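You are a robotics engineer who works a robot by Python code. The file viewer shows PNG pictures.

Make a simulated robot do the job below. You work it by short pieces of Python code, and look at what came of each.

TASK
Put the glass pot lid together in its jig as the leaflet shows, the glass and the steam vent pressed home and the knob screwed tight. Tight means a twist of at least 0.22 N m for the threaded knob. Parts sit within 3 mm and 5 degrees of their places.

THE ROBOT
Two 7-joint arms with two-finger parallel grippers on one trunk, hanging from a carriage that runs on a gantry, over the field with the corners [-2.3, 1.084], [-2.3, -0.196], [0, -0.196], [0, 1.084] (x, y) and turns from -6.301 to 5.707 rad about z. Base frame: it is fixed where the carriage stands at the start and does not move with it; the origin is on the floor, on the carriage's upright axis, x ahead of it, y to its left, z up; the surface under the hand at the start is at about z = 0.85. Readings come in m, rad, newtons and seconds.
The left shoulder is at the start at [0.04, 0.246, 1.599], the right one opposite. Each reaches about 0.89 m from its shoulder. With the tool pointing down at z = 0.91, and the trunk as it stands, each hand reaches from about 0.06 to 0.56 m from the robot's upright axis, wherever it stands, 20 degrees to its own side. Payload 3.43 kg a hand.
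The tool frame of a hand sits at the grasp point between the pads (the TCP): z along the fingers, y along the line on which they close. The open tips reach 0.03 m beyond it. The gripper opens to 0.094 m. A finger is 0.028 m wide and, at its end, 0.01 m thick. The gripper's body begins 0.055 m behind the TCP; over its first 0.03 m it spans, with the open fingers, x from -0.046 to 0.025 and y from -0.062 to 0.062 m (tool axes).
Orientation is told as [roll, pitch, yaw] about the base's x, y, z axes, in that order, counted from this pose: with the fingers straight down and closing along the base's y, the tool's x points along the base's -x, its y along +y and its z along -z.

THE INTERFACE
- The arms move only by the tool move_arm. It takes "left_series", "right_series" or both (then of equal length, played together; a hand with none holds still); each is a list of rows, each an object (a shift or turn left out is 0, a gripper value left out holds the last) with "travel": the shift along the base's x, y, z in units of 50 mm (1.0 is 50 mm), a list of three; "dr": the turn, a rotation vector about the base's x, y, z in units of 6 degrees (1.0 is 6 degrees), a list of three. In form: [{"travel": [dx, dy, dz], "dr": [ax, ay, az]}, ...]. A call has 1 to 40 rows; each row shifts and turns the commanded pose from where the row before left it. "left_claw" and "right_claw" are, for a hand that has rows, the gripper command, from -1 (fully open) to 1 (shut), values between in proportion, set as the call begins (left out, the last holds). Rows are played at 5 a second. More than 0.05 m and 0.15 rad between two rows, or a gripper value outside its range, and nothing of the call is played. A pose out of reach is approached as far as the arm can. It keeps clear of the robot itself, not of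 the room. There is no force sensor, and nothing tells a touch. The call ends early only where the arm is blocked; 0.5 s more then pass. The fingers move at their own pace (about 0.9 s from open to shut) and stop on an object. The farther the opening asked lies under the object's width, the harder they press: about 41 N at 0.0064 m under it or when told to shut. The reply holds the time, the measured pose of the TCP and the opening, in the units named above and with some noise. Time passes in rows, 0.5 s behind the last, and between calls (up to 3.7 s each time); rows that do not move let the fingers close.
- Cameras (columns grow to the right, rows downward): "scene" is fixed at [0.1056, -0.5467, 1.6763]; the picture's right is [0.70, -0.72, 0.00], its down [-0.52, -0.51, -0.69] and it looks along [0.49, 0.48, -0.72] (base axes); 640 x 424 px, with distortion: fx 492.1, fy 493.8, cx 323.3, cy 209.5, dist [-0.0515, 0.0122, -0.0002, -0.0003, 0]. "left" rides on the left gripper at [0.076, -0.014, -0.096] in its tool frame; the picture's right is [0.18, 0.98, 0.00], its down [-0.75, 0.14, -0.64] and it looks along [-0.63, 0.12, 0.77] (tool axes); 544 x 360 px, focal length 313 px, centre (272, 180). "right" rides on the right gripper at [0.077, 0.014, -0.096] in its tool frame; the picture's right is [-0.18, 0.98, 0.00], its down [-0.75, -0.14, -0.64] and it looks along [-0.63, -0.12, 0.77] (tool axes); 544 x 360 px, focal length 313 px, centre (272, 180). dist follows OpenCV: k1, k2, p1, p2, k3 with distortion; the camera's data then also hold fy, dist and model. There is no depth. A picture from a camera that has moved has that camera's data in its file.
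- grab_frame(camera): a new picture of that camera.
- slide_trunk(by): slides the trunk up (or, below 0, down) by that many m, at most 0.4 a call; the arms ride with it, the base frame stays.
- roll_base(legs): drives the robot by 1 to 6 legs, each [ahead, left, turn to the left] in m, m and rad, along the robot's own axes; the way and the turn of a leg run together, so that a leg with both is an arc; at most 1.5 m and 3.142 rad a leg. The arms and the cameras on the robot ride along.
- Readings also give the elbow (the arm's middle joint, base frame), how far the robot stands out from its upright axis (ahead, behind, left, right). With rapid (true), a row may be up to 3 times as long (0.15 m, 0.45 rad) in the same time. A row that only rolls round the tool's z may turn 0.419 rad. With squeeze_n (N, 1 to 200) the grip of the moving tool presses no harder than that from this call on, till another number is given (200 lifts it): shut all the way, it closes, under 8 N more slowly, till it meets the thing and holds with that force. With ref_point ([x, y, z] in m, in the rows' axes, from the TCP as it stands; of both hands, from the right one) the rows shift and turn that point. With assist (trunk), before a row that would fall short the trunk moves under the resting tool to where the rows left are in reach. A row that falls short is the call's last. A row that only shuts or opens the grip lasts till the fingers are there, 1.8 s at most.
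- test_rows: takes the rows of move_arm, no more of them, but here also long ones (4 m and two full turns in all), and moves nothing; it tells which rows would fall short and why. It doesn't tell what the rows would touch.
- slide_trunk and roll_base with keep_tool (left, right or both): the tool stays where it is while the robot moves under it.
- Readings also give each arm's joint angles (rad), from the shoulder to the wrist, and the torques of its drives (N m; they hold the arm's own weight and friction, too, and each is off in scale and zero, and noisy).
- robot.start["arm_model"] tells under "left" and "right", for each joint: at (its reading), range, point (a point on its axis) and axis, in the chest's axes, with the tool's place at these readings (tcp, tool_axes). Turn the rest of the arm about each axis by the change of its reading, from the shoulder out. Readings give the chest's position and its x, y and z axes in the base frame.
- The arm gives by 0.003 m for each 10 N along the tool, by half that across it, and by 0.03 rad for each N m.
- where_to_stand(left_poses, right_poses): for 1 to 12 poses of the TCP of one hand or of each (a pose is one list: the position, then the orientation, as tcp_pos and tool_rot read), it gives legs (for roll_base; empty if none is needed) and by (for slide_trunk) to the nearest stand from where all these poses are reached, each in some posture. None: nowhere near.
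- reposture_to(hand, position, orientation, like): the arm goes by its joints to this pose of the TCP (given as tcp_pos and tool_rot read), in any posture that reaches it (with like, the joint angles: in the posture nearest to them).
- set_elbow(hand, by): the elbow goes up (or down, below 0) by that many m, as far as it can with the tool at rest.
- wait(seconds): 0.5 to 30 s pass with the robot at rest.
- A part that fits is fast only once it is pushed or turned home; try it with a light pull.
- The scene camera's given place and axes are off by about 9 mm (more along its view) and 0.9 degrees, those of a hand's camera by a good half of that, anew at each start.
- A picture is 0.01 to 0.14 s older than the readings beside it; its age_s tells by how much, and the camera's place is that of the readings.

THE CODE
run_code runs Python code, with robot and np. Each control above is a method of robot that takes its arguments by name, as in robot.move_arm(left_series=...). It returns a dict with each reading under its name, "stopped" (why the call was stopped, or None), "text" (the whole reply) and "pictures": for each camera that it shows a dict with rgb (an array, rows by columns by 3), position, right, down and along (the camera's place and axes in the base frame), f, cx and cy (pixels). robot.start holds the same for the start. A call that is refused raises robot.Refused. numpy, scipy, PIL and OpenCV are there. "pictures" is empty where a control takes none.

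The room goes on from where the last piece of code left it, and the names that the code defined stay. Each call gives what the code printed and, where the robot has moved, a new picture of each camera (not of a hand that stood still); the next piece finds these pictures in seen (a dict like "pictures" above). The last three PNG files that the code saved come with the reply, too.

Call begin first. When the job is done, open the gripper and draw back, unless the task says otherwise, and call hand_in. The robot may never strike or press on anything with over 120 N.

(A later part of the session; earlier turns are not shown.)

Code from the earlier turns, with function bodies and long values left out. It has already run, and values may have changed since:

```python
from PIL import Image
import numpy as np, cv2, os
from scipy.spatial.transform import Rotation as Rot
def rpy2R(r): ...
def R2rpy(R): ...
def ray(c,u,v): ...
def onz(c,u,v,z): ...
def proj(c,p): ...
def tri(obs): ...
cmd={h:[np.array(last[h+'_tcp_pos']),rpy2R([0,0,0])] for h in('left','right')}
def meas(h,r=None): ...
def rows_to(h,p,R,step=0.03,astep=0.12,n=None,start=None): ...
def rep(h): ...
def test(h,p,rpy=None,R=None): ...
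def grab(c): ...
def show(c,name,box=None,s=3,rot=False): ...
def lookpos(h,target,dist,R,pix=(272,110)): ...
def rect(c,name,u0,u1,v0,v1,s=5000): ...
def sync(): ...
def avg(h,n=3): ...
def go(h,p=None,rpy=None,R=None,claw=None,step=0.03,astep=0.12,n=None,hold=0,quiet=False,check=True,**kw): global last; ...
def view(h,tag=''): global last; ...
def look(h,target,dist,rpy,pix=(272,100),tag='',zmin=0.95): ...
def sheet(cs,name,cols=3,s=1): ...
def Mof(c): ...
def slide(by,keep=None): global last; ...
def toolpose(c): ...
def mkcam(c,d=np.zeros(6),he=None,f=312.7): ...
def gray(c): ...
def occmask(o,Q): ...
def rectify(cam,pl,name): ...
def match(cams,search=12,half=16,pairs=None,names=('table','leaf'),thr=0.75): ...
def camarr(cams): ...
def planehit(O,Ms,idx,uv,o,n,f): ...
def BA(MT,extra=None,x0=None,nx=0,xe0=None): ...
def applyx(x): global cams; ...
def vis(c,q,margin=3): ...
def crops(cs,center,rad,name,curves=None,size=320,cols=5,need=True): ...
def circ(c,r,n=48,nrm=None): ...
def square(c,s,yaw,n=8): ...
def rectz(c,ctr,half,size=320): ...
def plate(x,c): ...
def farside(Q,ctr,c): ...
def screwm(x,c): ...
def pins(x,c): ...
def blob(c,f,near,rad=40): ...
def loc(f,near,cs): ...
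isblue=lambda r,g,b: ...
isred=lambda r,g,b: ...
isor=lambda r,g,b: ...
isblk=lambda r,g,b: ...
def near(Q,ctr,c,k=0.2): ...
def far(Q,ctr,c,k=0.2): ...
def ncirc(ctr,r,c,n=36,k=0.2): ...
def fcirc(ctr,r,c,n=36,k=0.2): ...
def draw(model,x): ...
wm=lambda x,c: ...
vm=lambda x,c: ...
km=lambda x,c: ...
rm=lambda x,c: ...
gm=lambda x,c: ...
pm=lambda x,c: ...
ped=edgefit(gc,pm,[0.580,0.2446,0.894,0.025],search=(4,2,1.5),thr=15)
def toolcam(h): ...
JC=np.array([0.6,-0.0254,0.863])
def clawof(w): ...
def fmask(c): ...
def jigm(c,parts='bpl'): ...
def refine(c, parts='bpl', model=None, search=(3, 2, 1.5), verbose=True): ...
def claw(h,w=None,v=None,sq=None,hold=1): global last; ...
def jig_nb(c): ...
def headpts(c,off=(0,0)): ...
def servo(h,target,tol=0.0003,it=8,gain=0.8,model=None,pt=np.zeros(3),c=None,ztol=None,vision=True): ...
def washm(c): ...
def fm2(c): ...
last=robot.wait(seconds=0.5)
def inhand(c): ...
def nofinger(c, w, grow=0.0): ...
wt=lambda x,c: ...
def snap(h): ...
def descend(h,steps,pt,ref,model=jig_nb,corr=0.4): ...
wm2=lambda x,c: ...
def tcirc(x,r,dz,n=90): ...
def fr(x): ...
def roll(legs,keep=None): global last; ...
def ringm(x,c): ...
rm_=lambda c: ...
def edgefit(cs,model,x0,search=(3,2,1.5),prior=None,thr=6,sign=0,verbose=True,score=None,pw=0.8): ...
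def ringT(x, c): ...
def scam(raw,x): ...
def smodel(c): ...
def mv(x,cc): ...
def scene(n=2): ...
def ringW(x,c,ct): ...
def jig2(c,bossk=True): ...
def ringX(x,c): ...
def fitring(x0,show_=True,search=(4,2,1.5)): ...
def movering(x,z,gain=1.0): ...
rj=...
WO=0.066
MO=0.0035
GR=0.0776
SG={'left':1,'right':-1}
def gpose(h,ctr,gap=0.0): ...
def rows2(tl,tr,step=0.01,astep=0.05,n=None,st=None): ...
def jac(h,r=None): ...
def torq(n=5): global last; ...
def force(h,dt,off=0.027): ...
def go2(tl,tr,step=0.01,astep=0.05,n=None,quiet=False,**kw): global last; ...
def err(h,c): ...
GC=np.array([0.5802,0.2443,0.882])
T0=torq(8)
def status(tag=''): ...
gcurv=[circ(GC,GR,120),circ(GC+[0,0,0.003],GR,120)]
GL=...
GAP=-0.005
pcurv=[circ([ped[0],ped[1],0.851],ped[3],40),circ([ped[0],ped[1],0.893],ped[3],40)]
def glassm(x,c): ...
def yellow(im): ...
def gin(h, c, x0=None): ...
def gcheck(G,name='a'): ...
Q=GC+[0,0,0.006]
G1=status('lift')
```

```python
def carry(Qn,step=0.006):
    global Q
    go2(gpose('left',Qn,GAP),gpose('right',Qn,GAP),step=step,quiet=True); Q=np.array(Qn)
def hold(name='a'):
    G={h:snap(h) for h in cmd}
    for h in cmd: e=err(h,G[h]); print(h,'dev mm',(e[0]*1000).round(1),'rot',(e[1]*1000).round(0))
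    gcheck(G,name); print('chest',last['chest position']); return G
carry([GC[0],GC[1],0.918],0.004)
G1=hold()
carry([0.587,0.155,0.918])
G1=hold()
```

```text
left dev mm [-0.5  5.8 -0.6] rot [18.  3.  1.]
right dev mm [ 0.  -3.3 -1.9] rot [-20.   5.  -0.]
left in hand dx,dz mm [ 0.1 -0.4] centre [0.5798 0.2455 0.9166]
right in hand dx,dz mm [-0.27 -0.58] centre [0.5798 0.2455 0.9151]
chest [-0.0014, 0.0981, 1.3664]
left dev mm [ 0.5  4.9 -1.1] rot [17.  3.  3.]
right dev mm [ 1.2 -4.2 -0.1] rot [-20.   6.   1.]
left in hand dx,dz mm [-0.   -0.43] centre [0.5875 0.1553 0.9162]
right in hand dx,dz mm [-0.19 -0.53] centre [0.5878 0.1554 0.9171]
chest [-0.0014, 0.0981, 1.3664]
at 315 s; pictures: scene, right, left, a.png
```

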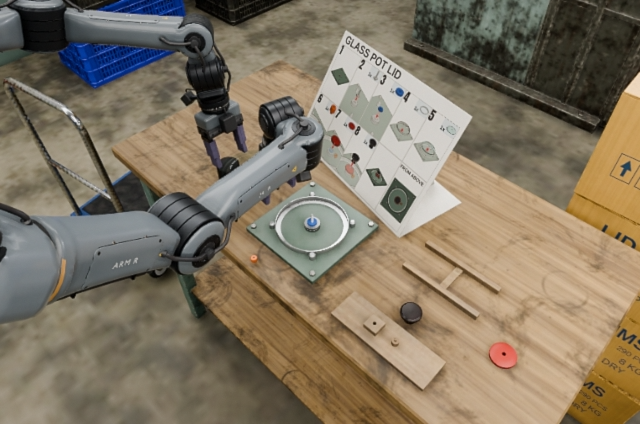

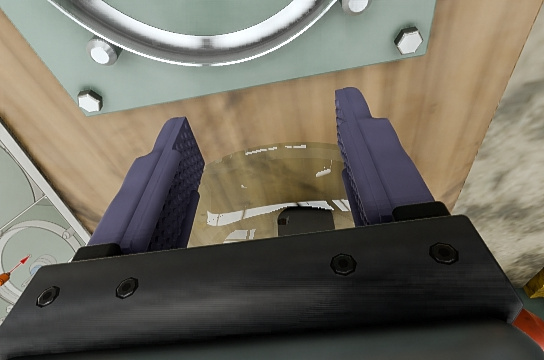

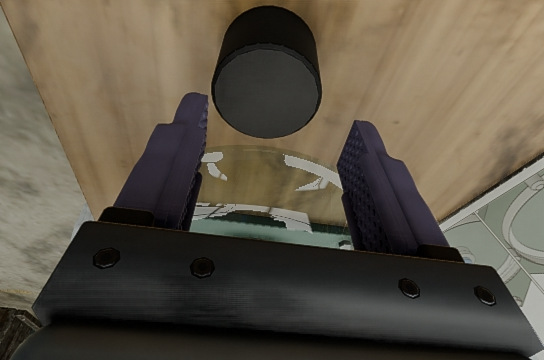

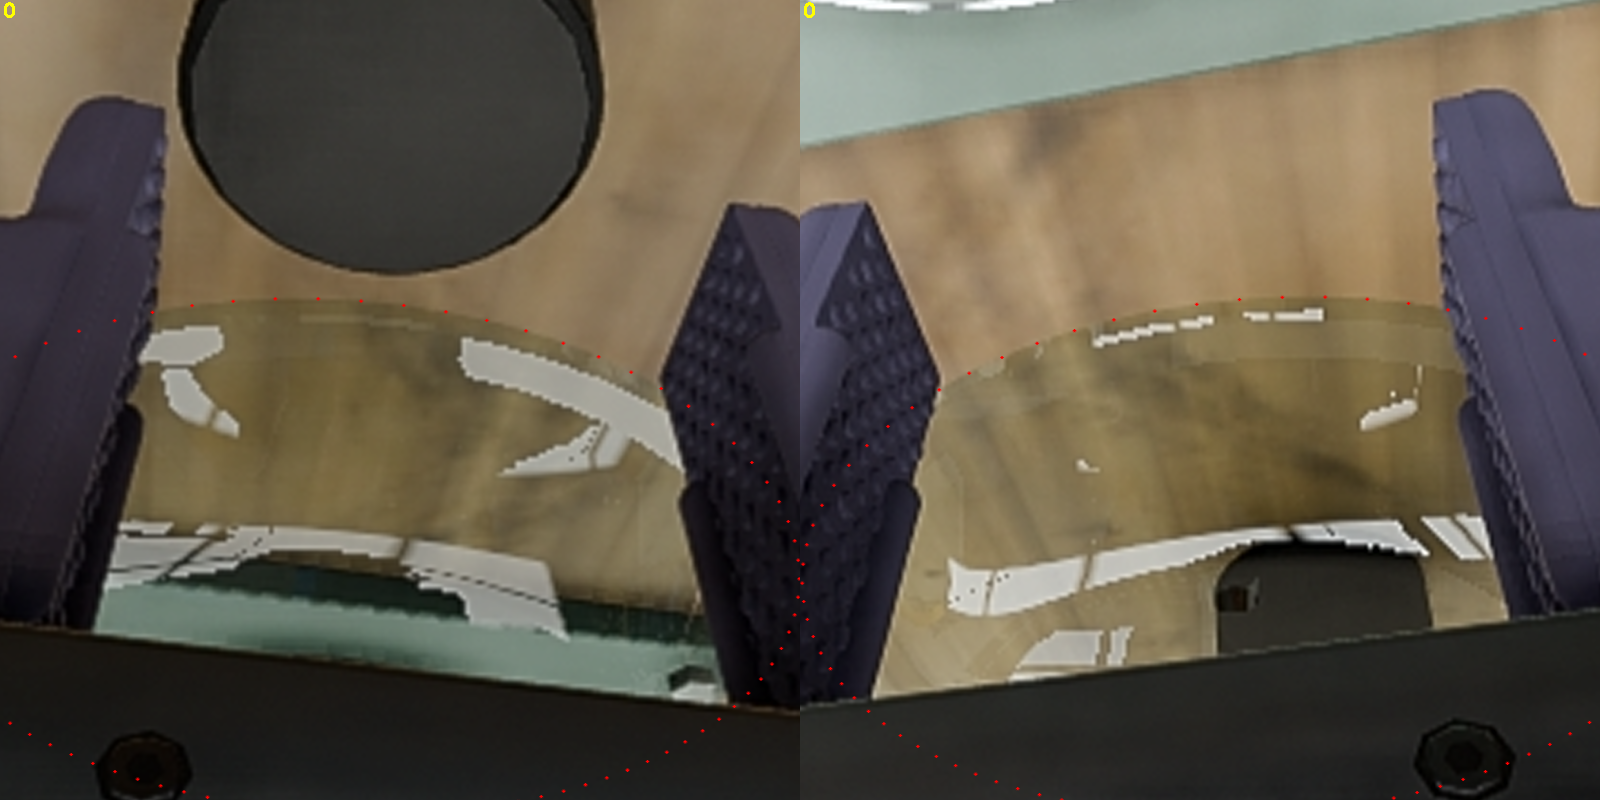

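```python
carry([0.594,0.065,0.918]); G1=hold()
carry([0.5995,-0.0258,0.918]); G1=hold()
carry([0.5995,-0.0258,0.896],0.004); G1=hold()
ims=[]
for h in cmd:
    c=refine(G1[h],model=jig2); crops([c],JC+[0,SG[h]*0.05,0.01],0.14,'t',draw(lambda x,c:jig2(c)+ringm(rj,c),0),size=800,need=False); ims.append(np.array(Image.open('t.png')))
os.remove('t.png'); Image.fromarray(np.hstack(ims)).save('b.png')
```

```text
left dev mm [-0.1  5.8 -2.1] rot [19.  3.  0.]
right dev mm [ 0.4 -3.4 -0.3] rot [-20.   4.  -2.]
left in hand dx,dz mm [-0.15 -0.29] centre [0.5936 0.0663 0.9152]
right in hand dx,dz mm [-0.33 -0.38] centre [0.594  0.0661 0.917 ]
chest [-0.0015, 0.0986, 1.3643]
left dev mm [-0.7  3.9 -0.1] rot [17.  5.  1.]
right dev mm [-0.7 -4.7  1.2] rot [-18.   2.  -1.]
left in hand dx,dz mm [-0.18 -0.38] centre [ 0.5985 -0.0265  0.9172]
right in hand dx,dz mm [-0.25 -0.49] centre [ 0.5985 -0.0259  0.9184]
chest [-0.0017, 0.0968, 1.3645]
left dev mm [-0.4  4.9 -0.3] rot [17.  2. -2.]
right dev mm [-1.1 -4.  -0.4] rot [-18.   2.  -2.]
left in hand dx,dz mm [-0.62 -0.36] centre [ 0.5984 -0.0255  0.8951]
right in hand dx,dz mm [-0.16 -0.54] centre [ 0.5983 -0.0252  0.8947]
chest [-0.0002, 0.0977, 1.3624]
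left refine d [-0.24  0.28  0.33  0.11  0.16  0.02] tool [0.5988 0.063  0.9197] [ -0.13  -9.04 -90.11] vs cmd [-0.66  5.15  0.08]
right refine d [ 0.52 -0.09  0.29 -0.01 -0.22 -0.08] tool [ 0.599  -0.1135  0.9196] [ 0.11 -8.97 89.84] vs cmd [-0.53 -4.05 -0.1 ]
at 327 s; pictures: scene, right, left, a.png, b.png
```

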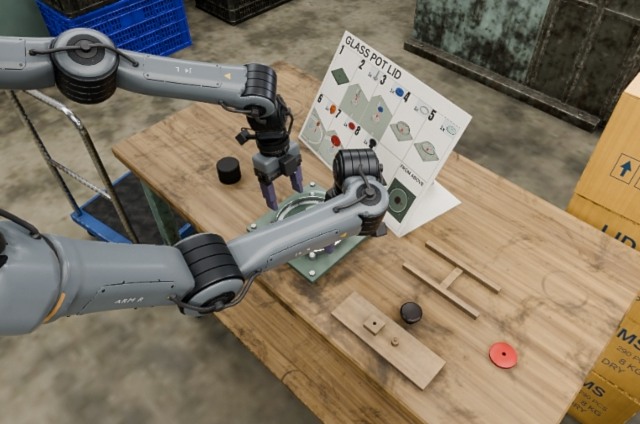

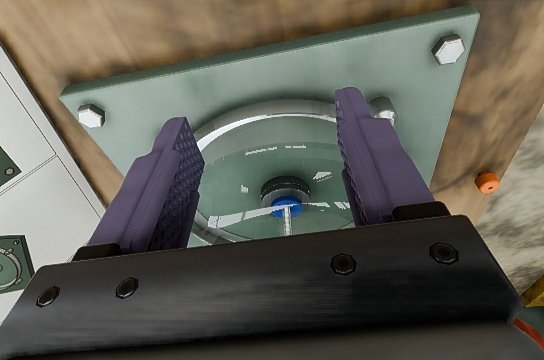

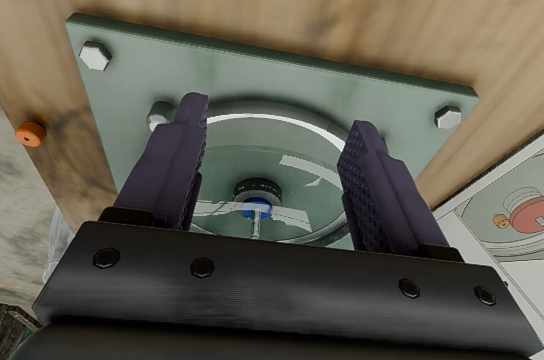

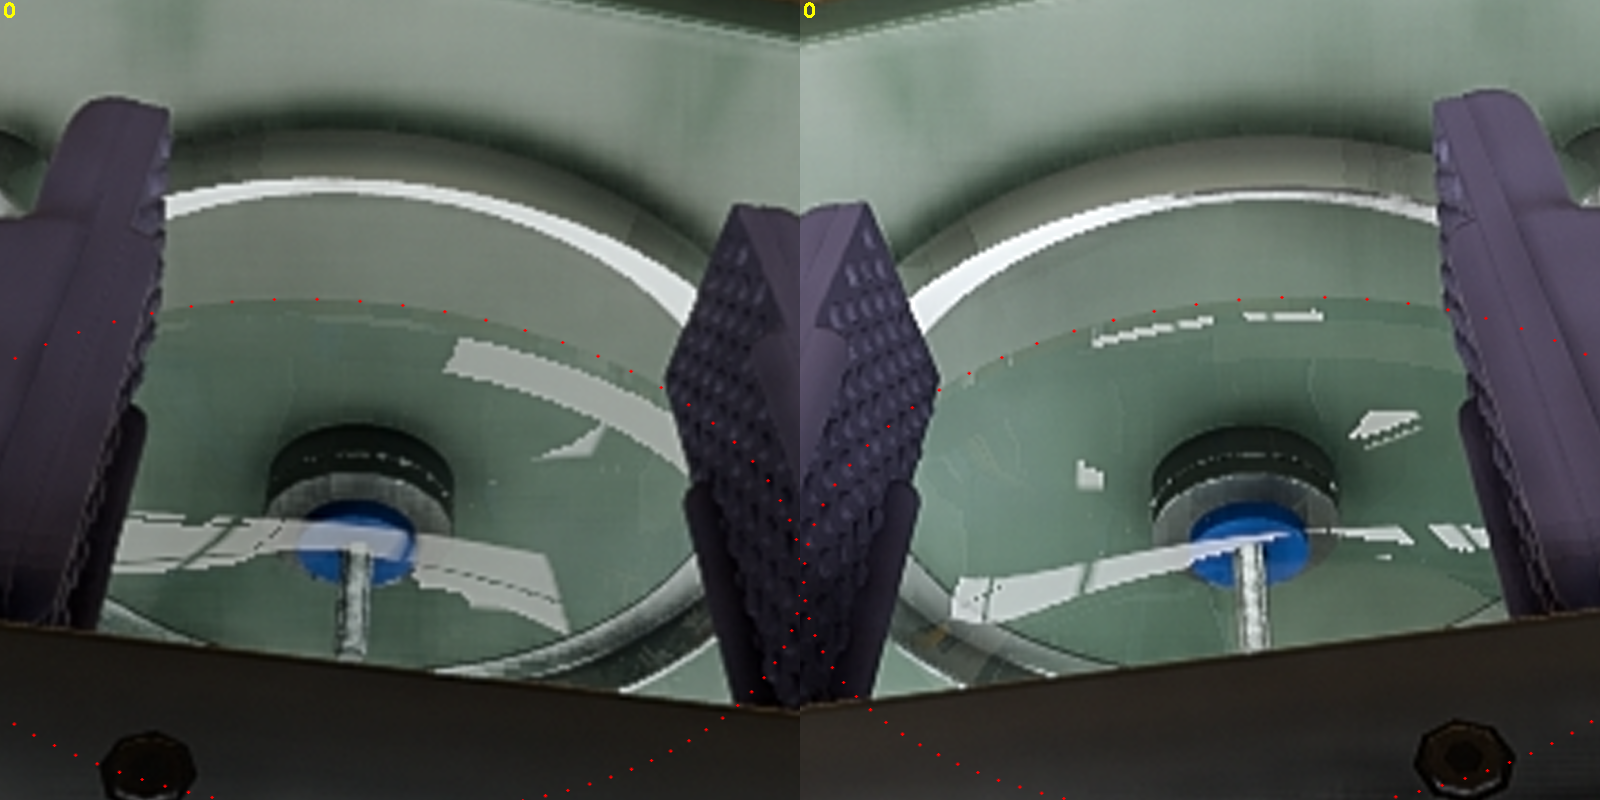

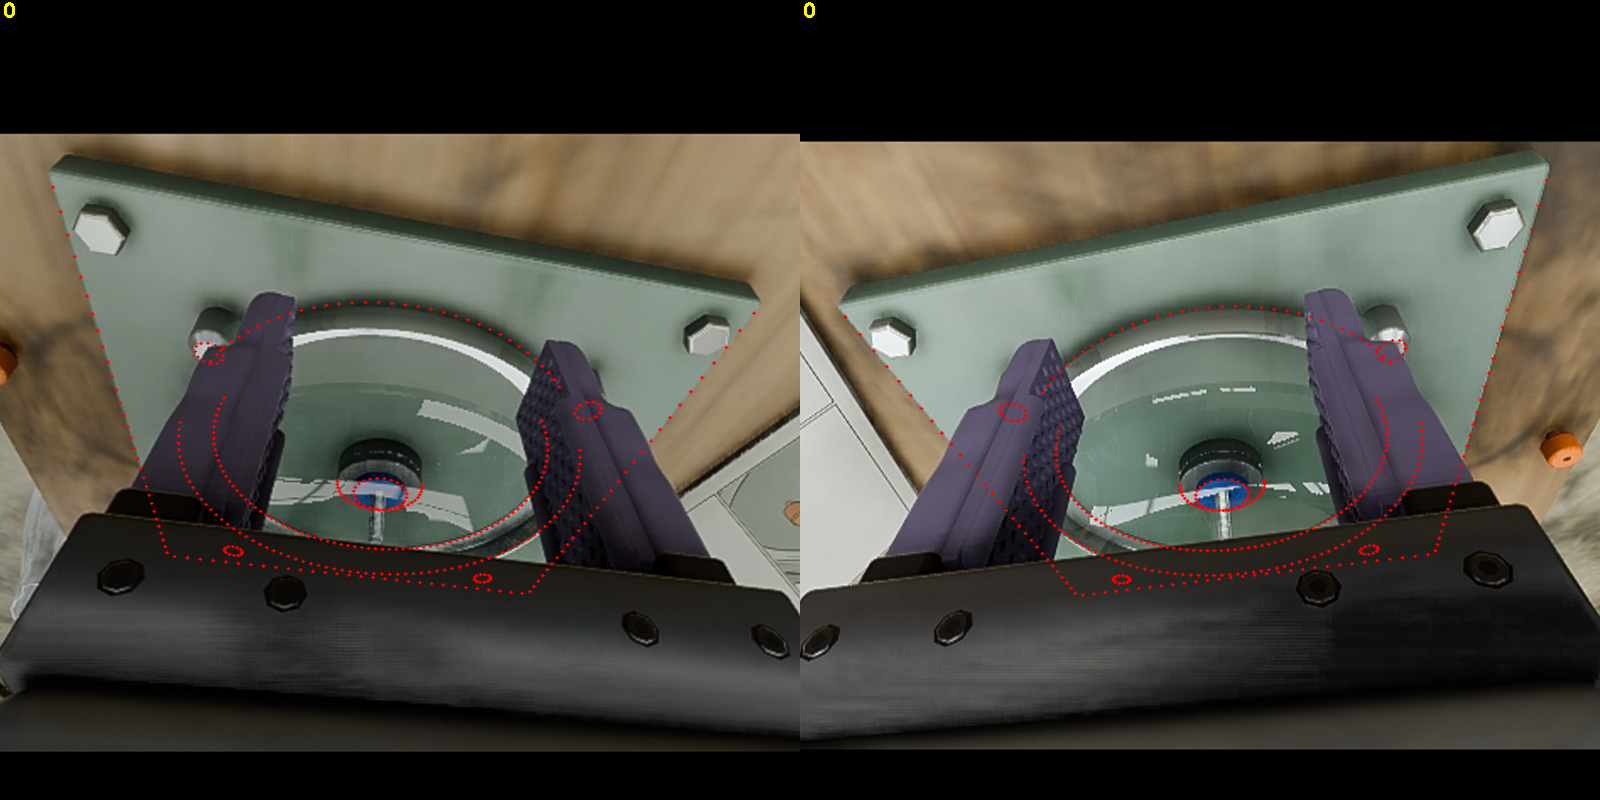

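```python
def jig3(c):
    Q_=square([JC[0],JC[1],0.863],0.208,0.0012,40); nrm=np.repeat([[1,0,0],[0,1,0],[-1,0,0],[0,-1,0]],40,0); s=((c['position']-Q_)*nrm).sum(1)
    return [(Q_,s<-0.005),(Q_,s>0.02),(Q_-[0,0,0.012],s>0.02)]
def gmeas(verbose=True):
    G={h:refine(snap(h),model=jig3,verbose=False,search=(2,1.5)) for h in cmd}
    cp={h:G[h]['p']+G[h]['R']@np.array([-0.014,0,0.03-MO]) for h in G}
    for h in G: gin(h,G[h])
    ctr=(cp['left']+cp['right'])/2+[-0.0001,0,-0.00045]; d=cp['left']-cp['right']
    if verbose: print('centre-JC mm',((ctr-[JC[0],JC[1],0])*1000).round(2),'L-R',(d*1000).round(1),'inhand',[(G[h]['gx']*1000).round(1) for h in G],'Q-JC',((Q-[JC[0],JC[1],0])*1000).round(1))
    return ctr,G
carry([Q[0]+0.001,Q[1],0.892],0.002)
for i in range(5):
    ctr,G1=gmeas(); e=np.array([JC[0],JC[1],0.8888])-ctr
    if np.abs(e[:2]).max()<0.00025 and abs(e[2])<0.0007: break
    carry(Q+e*[0.6,0.6,0.8],0.001)
gcheck(G1)
```

```text
centre-JC mm [ -0.64  -0.39 891.37] L-R [ -0.8 140.2  -0.2] inhand [array([-0.4, -0.4]), array([-0.3, -0.5])] Q-JC [  0.5  -0.4 892. ]
centre-JC mm [ -0.27   0.36 889.06] L-R [ -0.4 139.6  -0.3] inhand [array([-0.5, -0.4]), array([-0.1, -0.5])] Q-JC [  0.9  -0.2 889.9]
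centre-JC mm [ -0.11   0.09 888.32] L-R [ -0.5 139.9  -0.8] inhand [array([-0.5, -0.4]), array([-0.1, -0.5])] Q-JC [  1.   -0.4 889.7]
left in hand dx,dz mm [-0.54 -0.39] centre [ 0.5992 -0.0256  0.888 ]
right in hand dx,dz mm [-0.11 -0.54] centre [ 0.6001 -0.025   0.8887]
at 332 s; pictures: scene, right, left, a.png
```

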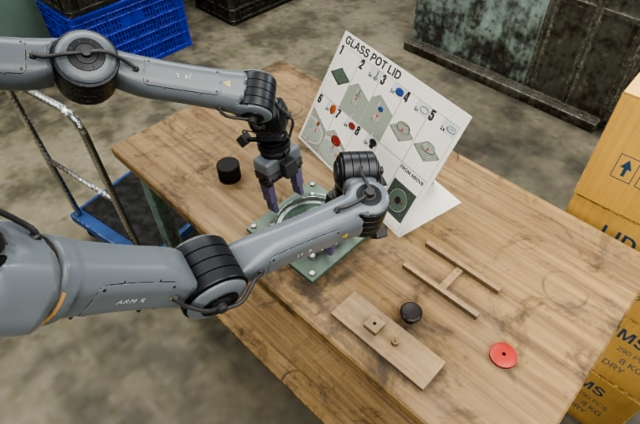

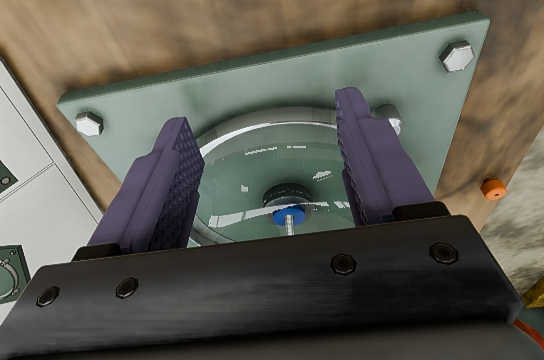

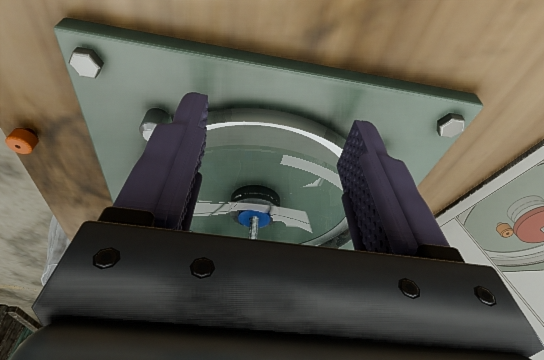

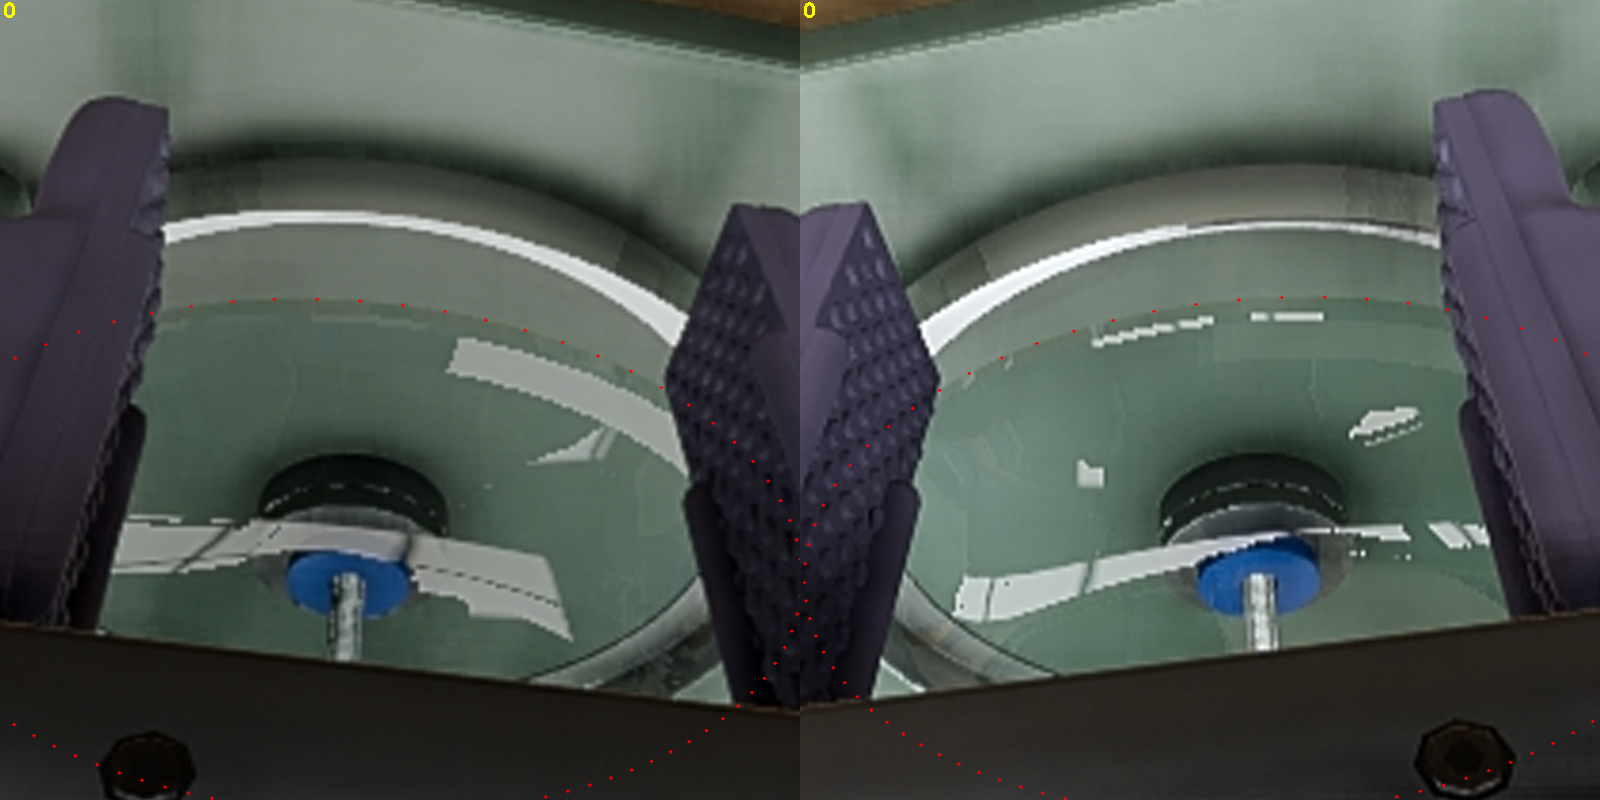

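```python
T0=torq(8)
for i in range(3):
    e=np.array([JC[0],JC[1],0])-ctr
    carry(Q+[0.3*e[0],0.3*e[1],-0.002],0.001)
    ctr,G1=gmeas(); T=torq(5); print('   lag',round((ctr[2]-Q[2])*1000,1),[force(h,T[h]-T0[h]).round(1) for h in cmd])
    if ctr[2]-Q[2]>0.0008: break
gcheck(G1)
```

```text
centre-JC mm [  0.08   0.05 887.08] L-R [ -0.4 139.8  -0.6] inhand [array([-0.4, -0.4]), array([-0.2, -0.5])] Q-JC [  1.1  -0.4 887.7]
   lag -0.7 [array([ 0.5, -0.1,  0.1]), array([-0.2,  0.3,  0.1])]
centre-JC mm [ -0.08   0.2  884.37] L-R [  0.  139.5  -0.7] inhand [array([-0.5, -0.4]), array([-0.3, -0.5])] Q-JC [  1.1  -0.4 885.7]
   lag -1.4 [array([0.8, 0.6, 0.1]), array([-0.9, -0.3,  0.4])]
centre-JC mm [ -0.04   0.23 883.  ] L-R [ -0.  139.7  -0.7] inhand [array([-0.5, -0.4]), array([-0.2, -0.5])] Q-JC [  1.1  -0.5 883.7]
   lag -0.7 [array([ 0.8,  0.4, -0.3]), array([-0.7, -0.5,  0.8])]
left in hand dx,dz mm [-0.54 -0.4 ] centre [ 0.5995 -0.0256  0.8827]
right in hand dx,dz mm [-0.21 -0.53] centre [ 0.5999 -0.0248  0.8833]
at 345 s; pictures: scene, right, left, a.png
```

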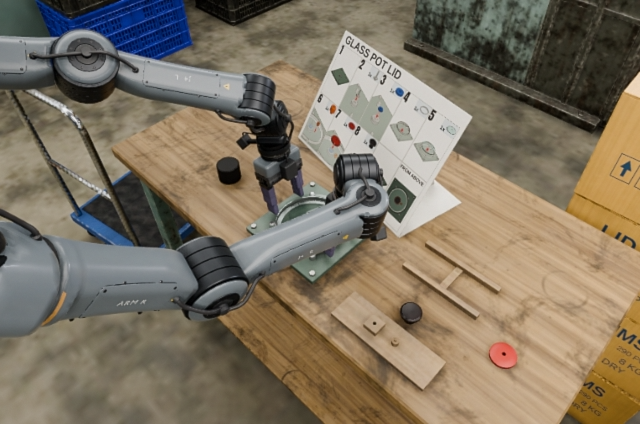

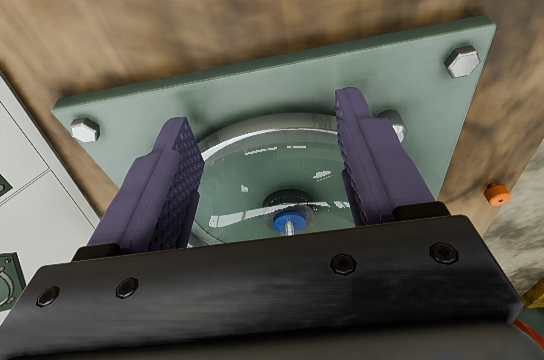

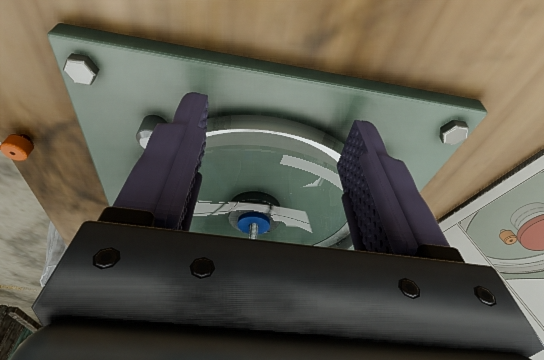

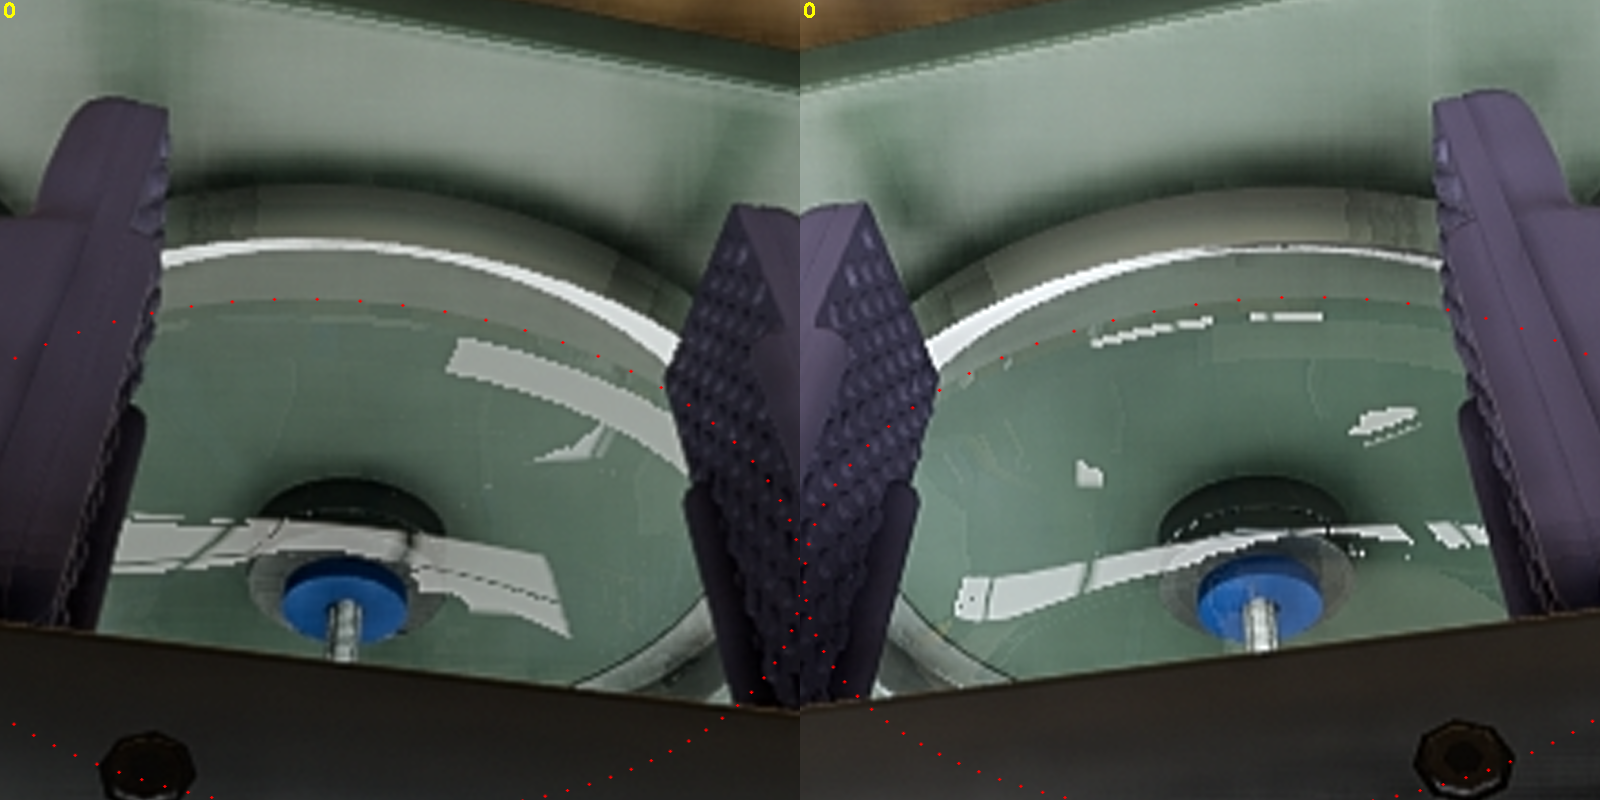

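```python
for i in range(4):
    e=np.array([JC[0],JC[1],0])-ctr
    carry(Q+[0.3*e[0],0.3*e[1],-0.0015],0.001)
    ctr,G1=gmeas(); T=torq(5); F=[force(h,T[h]-T0[h]).round(1) for h in cmd]; print('   lag',round((ctr[2]-Q[2])*1000,1),F)
    if min(F[0][2],F[1][2])<-1.2 or ctr[2]-Q[2]>0.0003: break
gcheck(G1)
```

```text
centre-JC mm [ -0.19   0.18 881.42] L-R [ -0.4 139.5  -0.5] inhand [array([-0.6, -0.4]), array([-0.2, -0.5])] Q-JC [  1.1  -0.6 882.2]
   lag -0.8 [array([ 0.8,  0.6, -0.1]), array([-0.6, -0.6,  0.6])]
centre-JC mm [  0.48  -0.32 880.49] L-R [ -0.4 140.2  -1.2] inhand [array([-0.6, -0.4]), array([-0.1, -0.6])] Q-JC [  1.2  -0.6 880.7]
   lag -0.2 [array([ 0.9, -0.1,  0.2]), array([-1. ,  0.7,  0.6])]
centre-JC mm [ -0.02  -0.83 878.45] L-R [ -0.1 140.4  -0.2] inhand [array([-0.5, -0.4]), array([-0.2, -0.6])] Q-JC [  1.   -0.5 879.2]
   lag -0.8 [array([ 0.7,  0.1, -0.1]), array([-0.3, -0. ,  0.7])]
centre-JC mm [  0.31  -0.11 877.99] L-R [ -0.2 139.5   0.3] inhand [array([-0.6, -0.4]), array([ 0.1, -0.6])] Q-JC [  1.   -0.3 877.7]
   lag 0.3 [array([ 1.1, -0.4, -0.8]), array([-1.3,  1.1,  0.7])]
left in hand dx,dz mm [-0.57 -0.37] centre [ 0.5998 -0.026   0.8782]
right in hand dx,dz mm [ 0.05 -0.63] centre [ 0.6005 -0.0251  0.8776]
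at 358 s; pictures: scene, right, left, a.png
```

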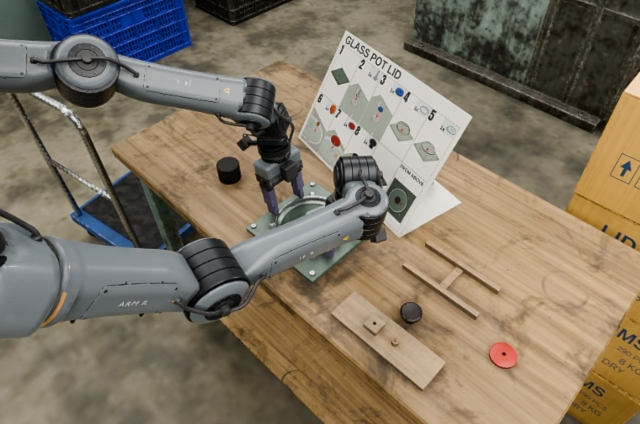

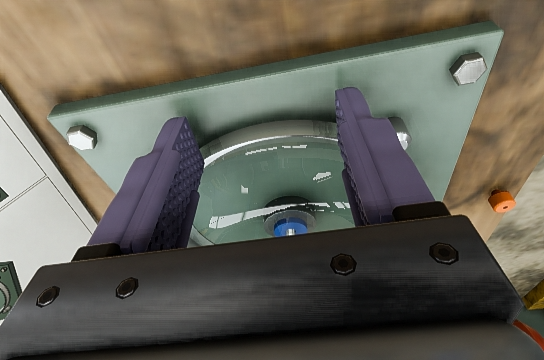

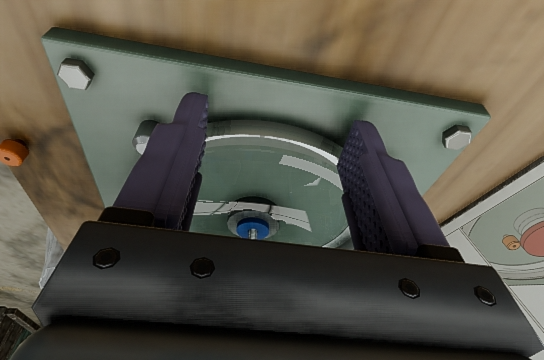

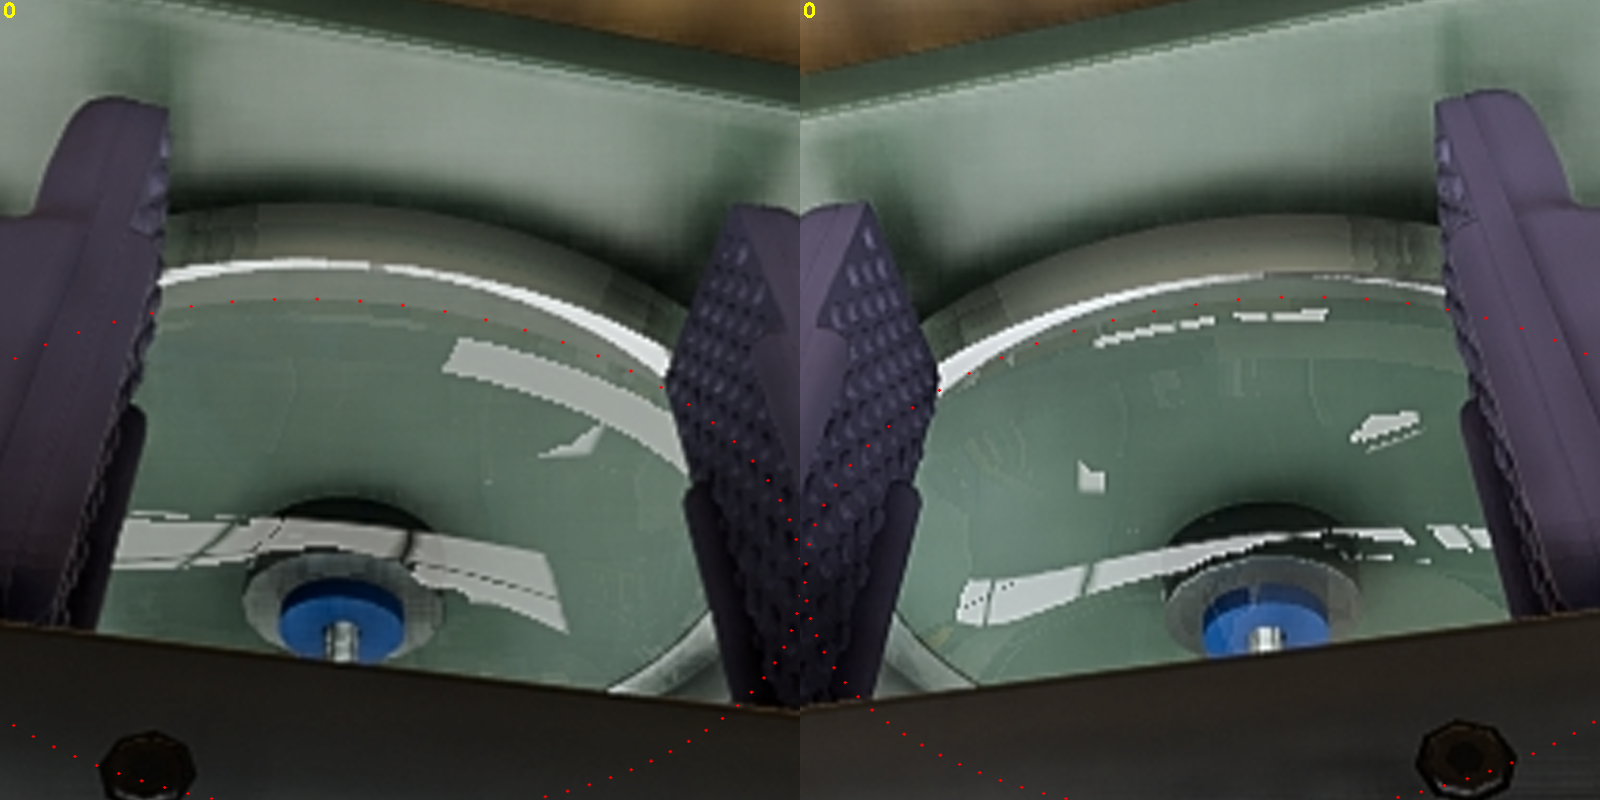

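```python
Q=Q+[0,0,0.0004]
go2(gpose('left',Q,-0.002),gpose('right',Q,-0.002),step=0.0005,quiet=True)
go2(gpose('left',Q,0.003),gpose('right',Q,0.003),step=0.00025,quiet=True)
Gr={h:refine(snap(h),model=jig3) for h in cmd}
go2(gpose('left',Q+[0,0,0.002],0.012),gpose('right',Q+[0,0,0.002],0.012),step=0.003,quiet=True)
go2(gpose('left',Q+[0,0,0.05],0.02),gpose('right',Q+[0,0,0.05],0.02),step=0.012,quiet=True,left_claw=-1,right_claw=-1)
Gu={h:refine(snap(h),model=jig3) for h in cmd}
crops([Gr['left'],Gr['right']],JC+[0,0,0.01],0.07,'a',None,size=800,need=False)
crops([Gu['left'],Gu['right']],JC+[0,0,0.01],0.09,'b',None,size=800,need=False)
```

```text
left refine d [-0.6  -0.16 -0.2   0.22  0.32 -0.03] tool [0.5998 0.0661 0.9025] [ -0.12  -9.9  -90.01] vs cmd [-1.19  0.17  0.7 ]
right refine d [ 0.48  0.06  0.2  -0.03 -0.17 -0.15] tool [ 0.6005 -0.1171  0.902 ] [ 0.17 -9.68 89.82] vs cmd [-0.53  0.23  0.23]
left refine d [ 0.01  0.05  0.21  0.1  -0.02  0.01] tool [0.6007 0.0826 0.953 ] [ -0.11  -9.93 -89.99] vs cmd [-0.32 -0.38  1.24]
right refine d [-0.57  0.66 -0.11 -0.09  0.16  0.78] tool [ 0.6001 -0.1355  0.9522] [ 0.06 -9.71 89.86] vs cmd [-0.92 -1.2   0.36]
at 368 s; pictures: scene, right, left, a.png, b.png
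```

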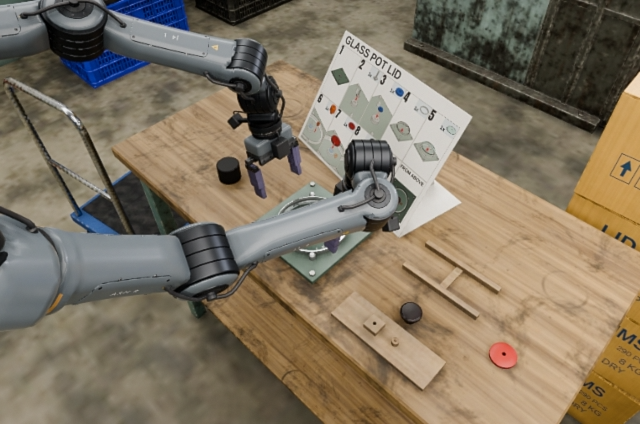

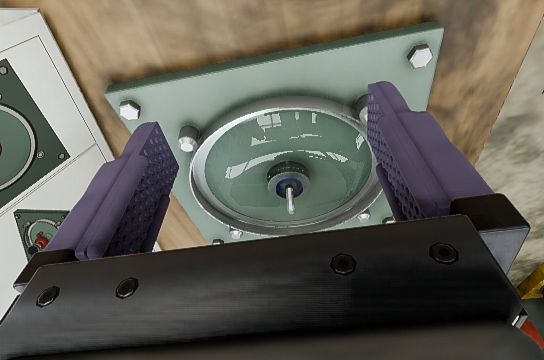

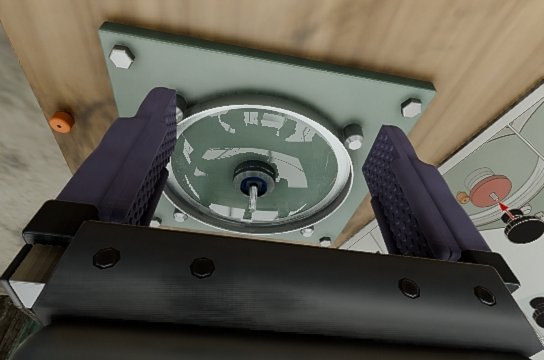

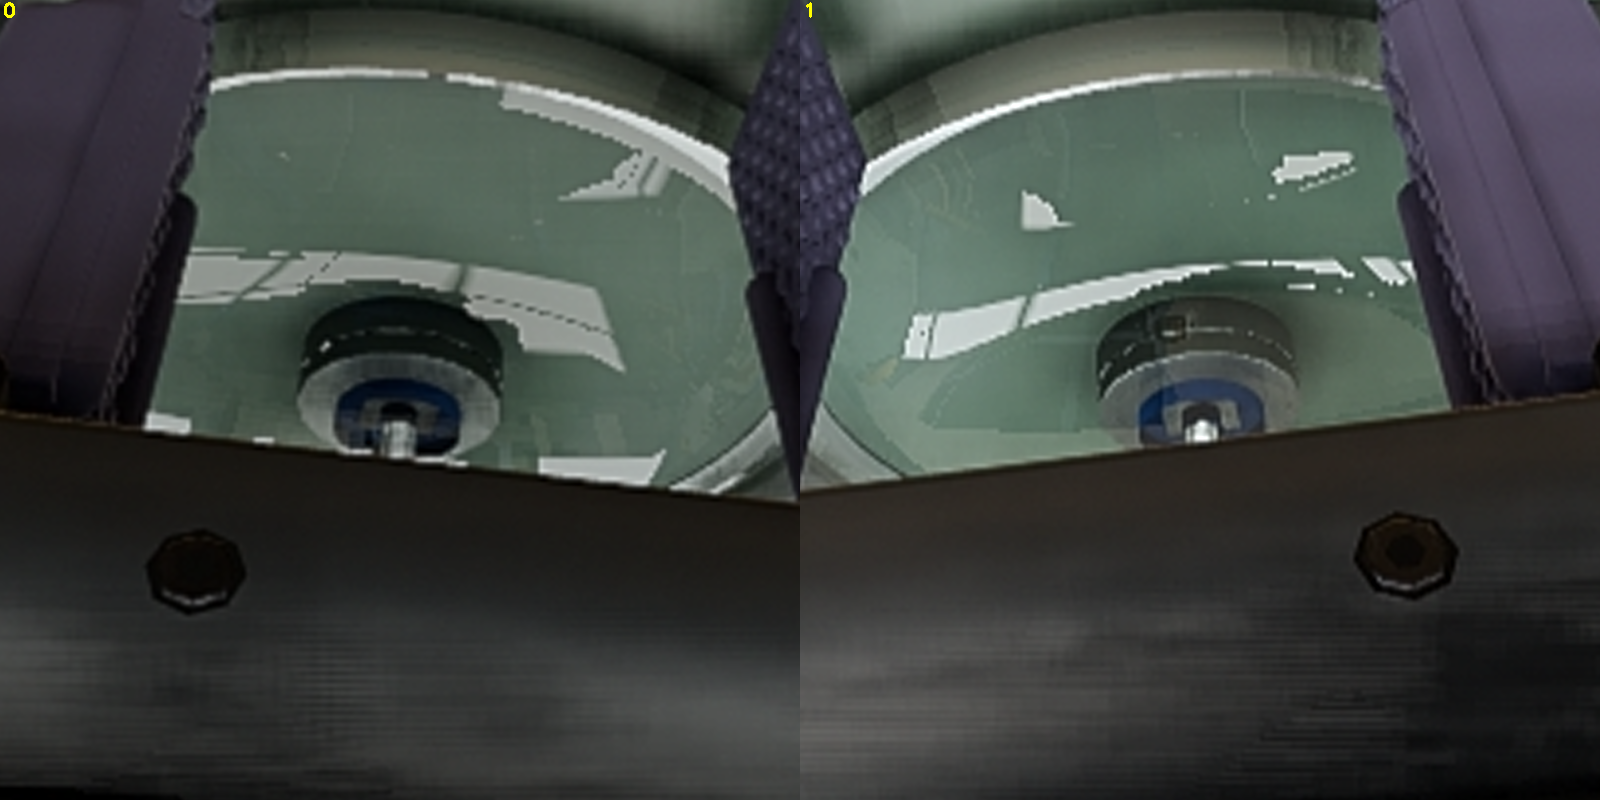

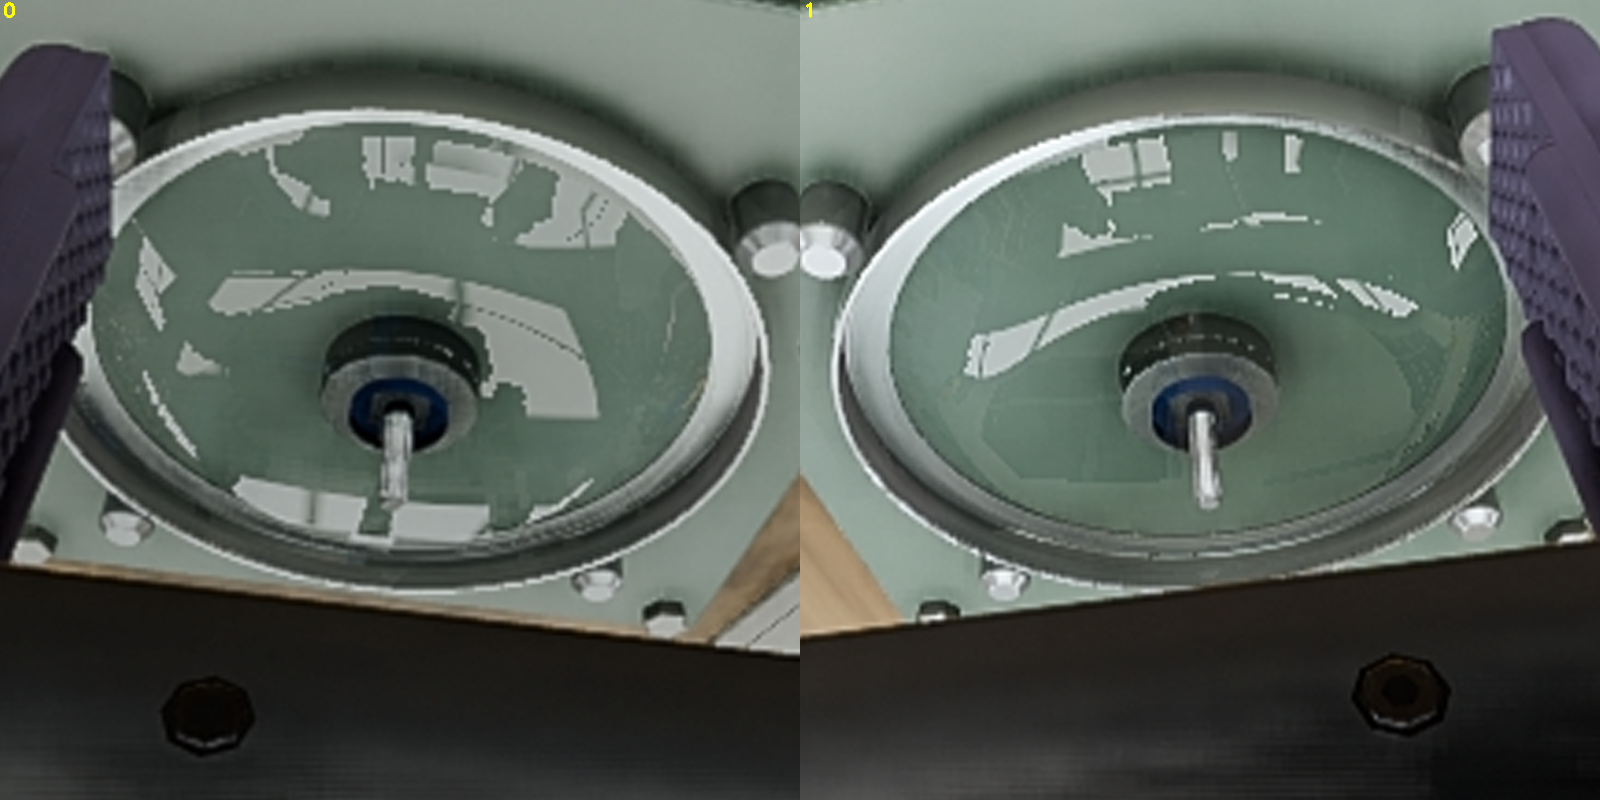

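```python
go('left',[0.60,0.30,0.98],[0,-10,-90])
GV=[]
def views(h,lst,store,model=jig3):
    for p,rpy in lst:
        try: go(h,p,rpy,quiet=True)
        except RuntimeError as e: print('skip',p,rpy,str(e)[:150]); continue
        store.append(refine(snap(h),model=model,verbose=False))
VL=[([0.60,-0.05,0.96],[0,0,90]),([0.60,-0.02,0.96],[0,10,90]),([0.59,-0.05,0.95],[0,0,50]),([0.60,-0.05,0.95],[0,0,0]),([0.60,-0.06,0.945],[0,0,130]),([0.60,-0.05,0.945],[0,0,-40])]
views('right',VL,GV)
VH=np.array([JC[0],JC[1]-0.037,0.882])
crops(GV,VH+[0,0.015,0],0.04,'a',None,size=530,cols=3,need=False)
```

```text
left t 370.3 pos [0.5996 0.2994 0.9795] rpy° [ -0.1  -9.9 -90.1] w 0.094 err mm [-0.4 -0.6 -0.5] stopped None
at 390 s; pictures: scene, right, left, a.png
```

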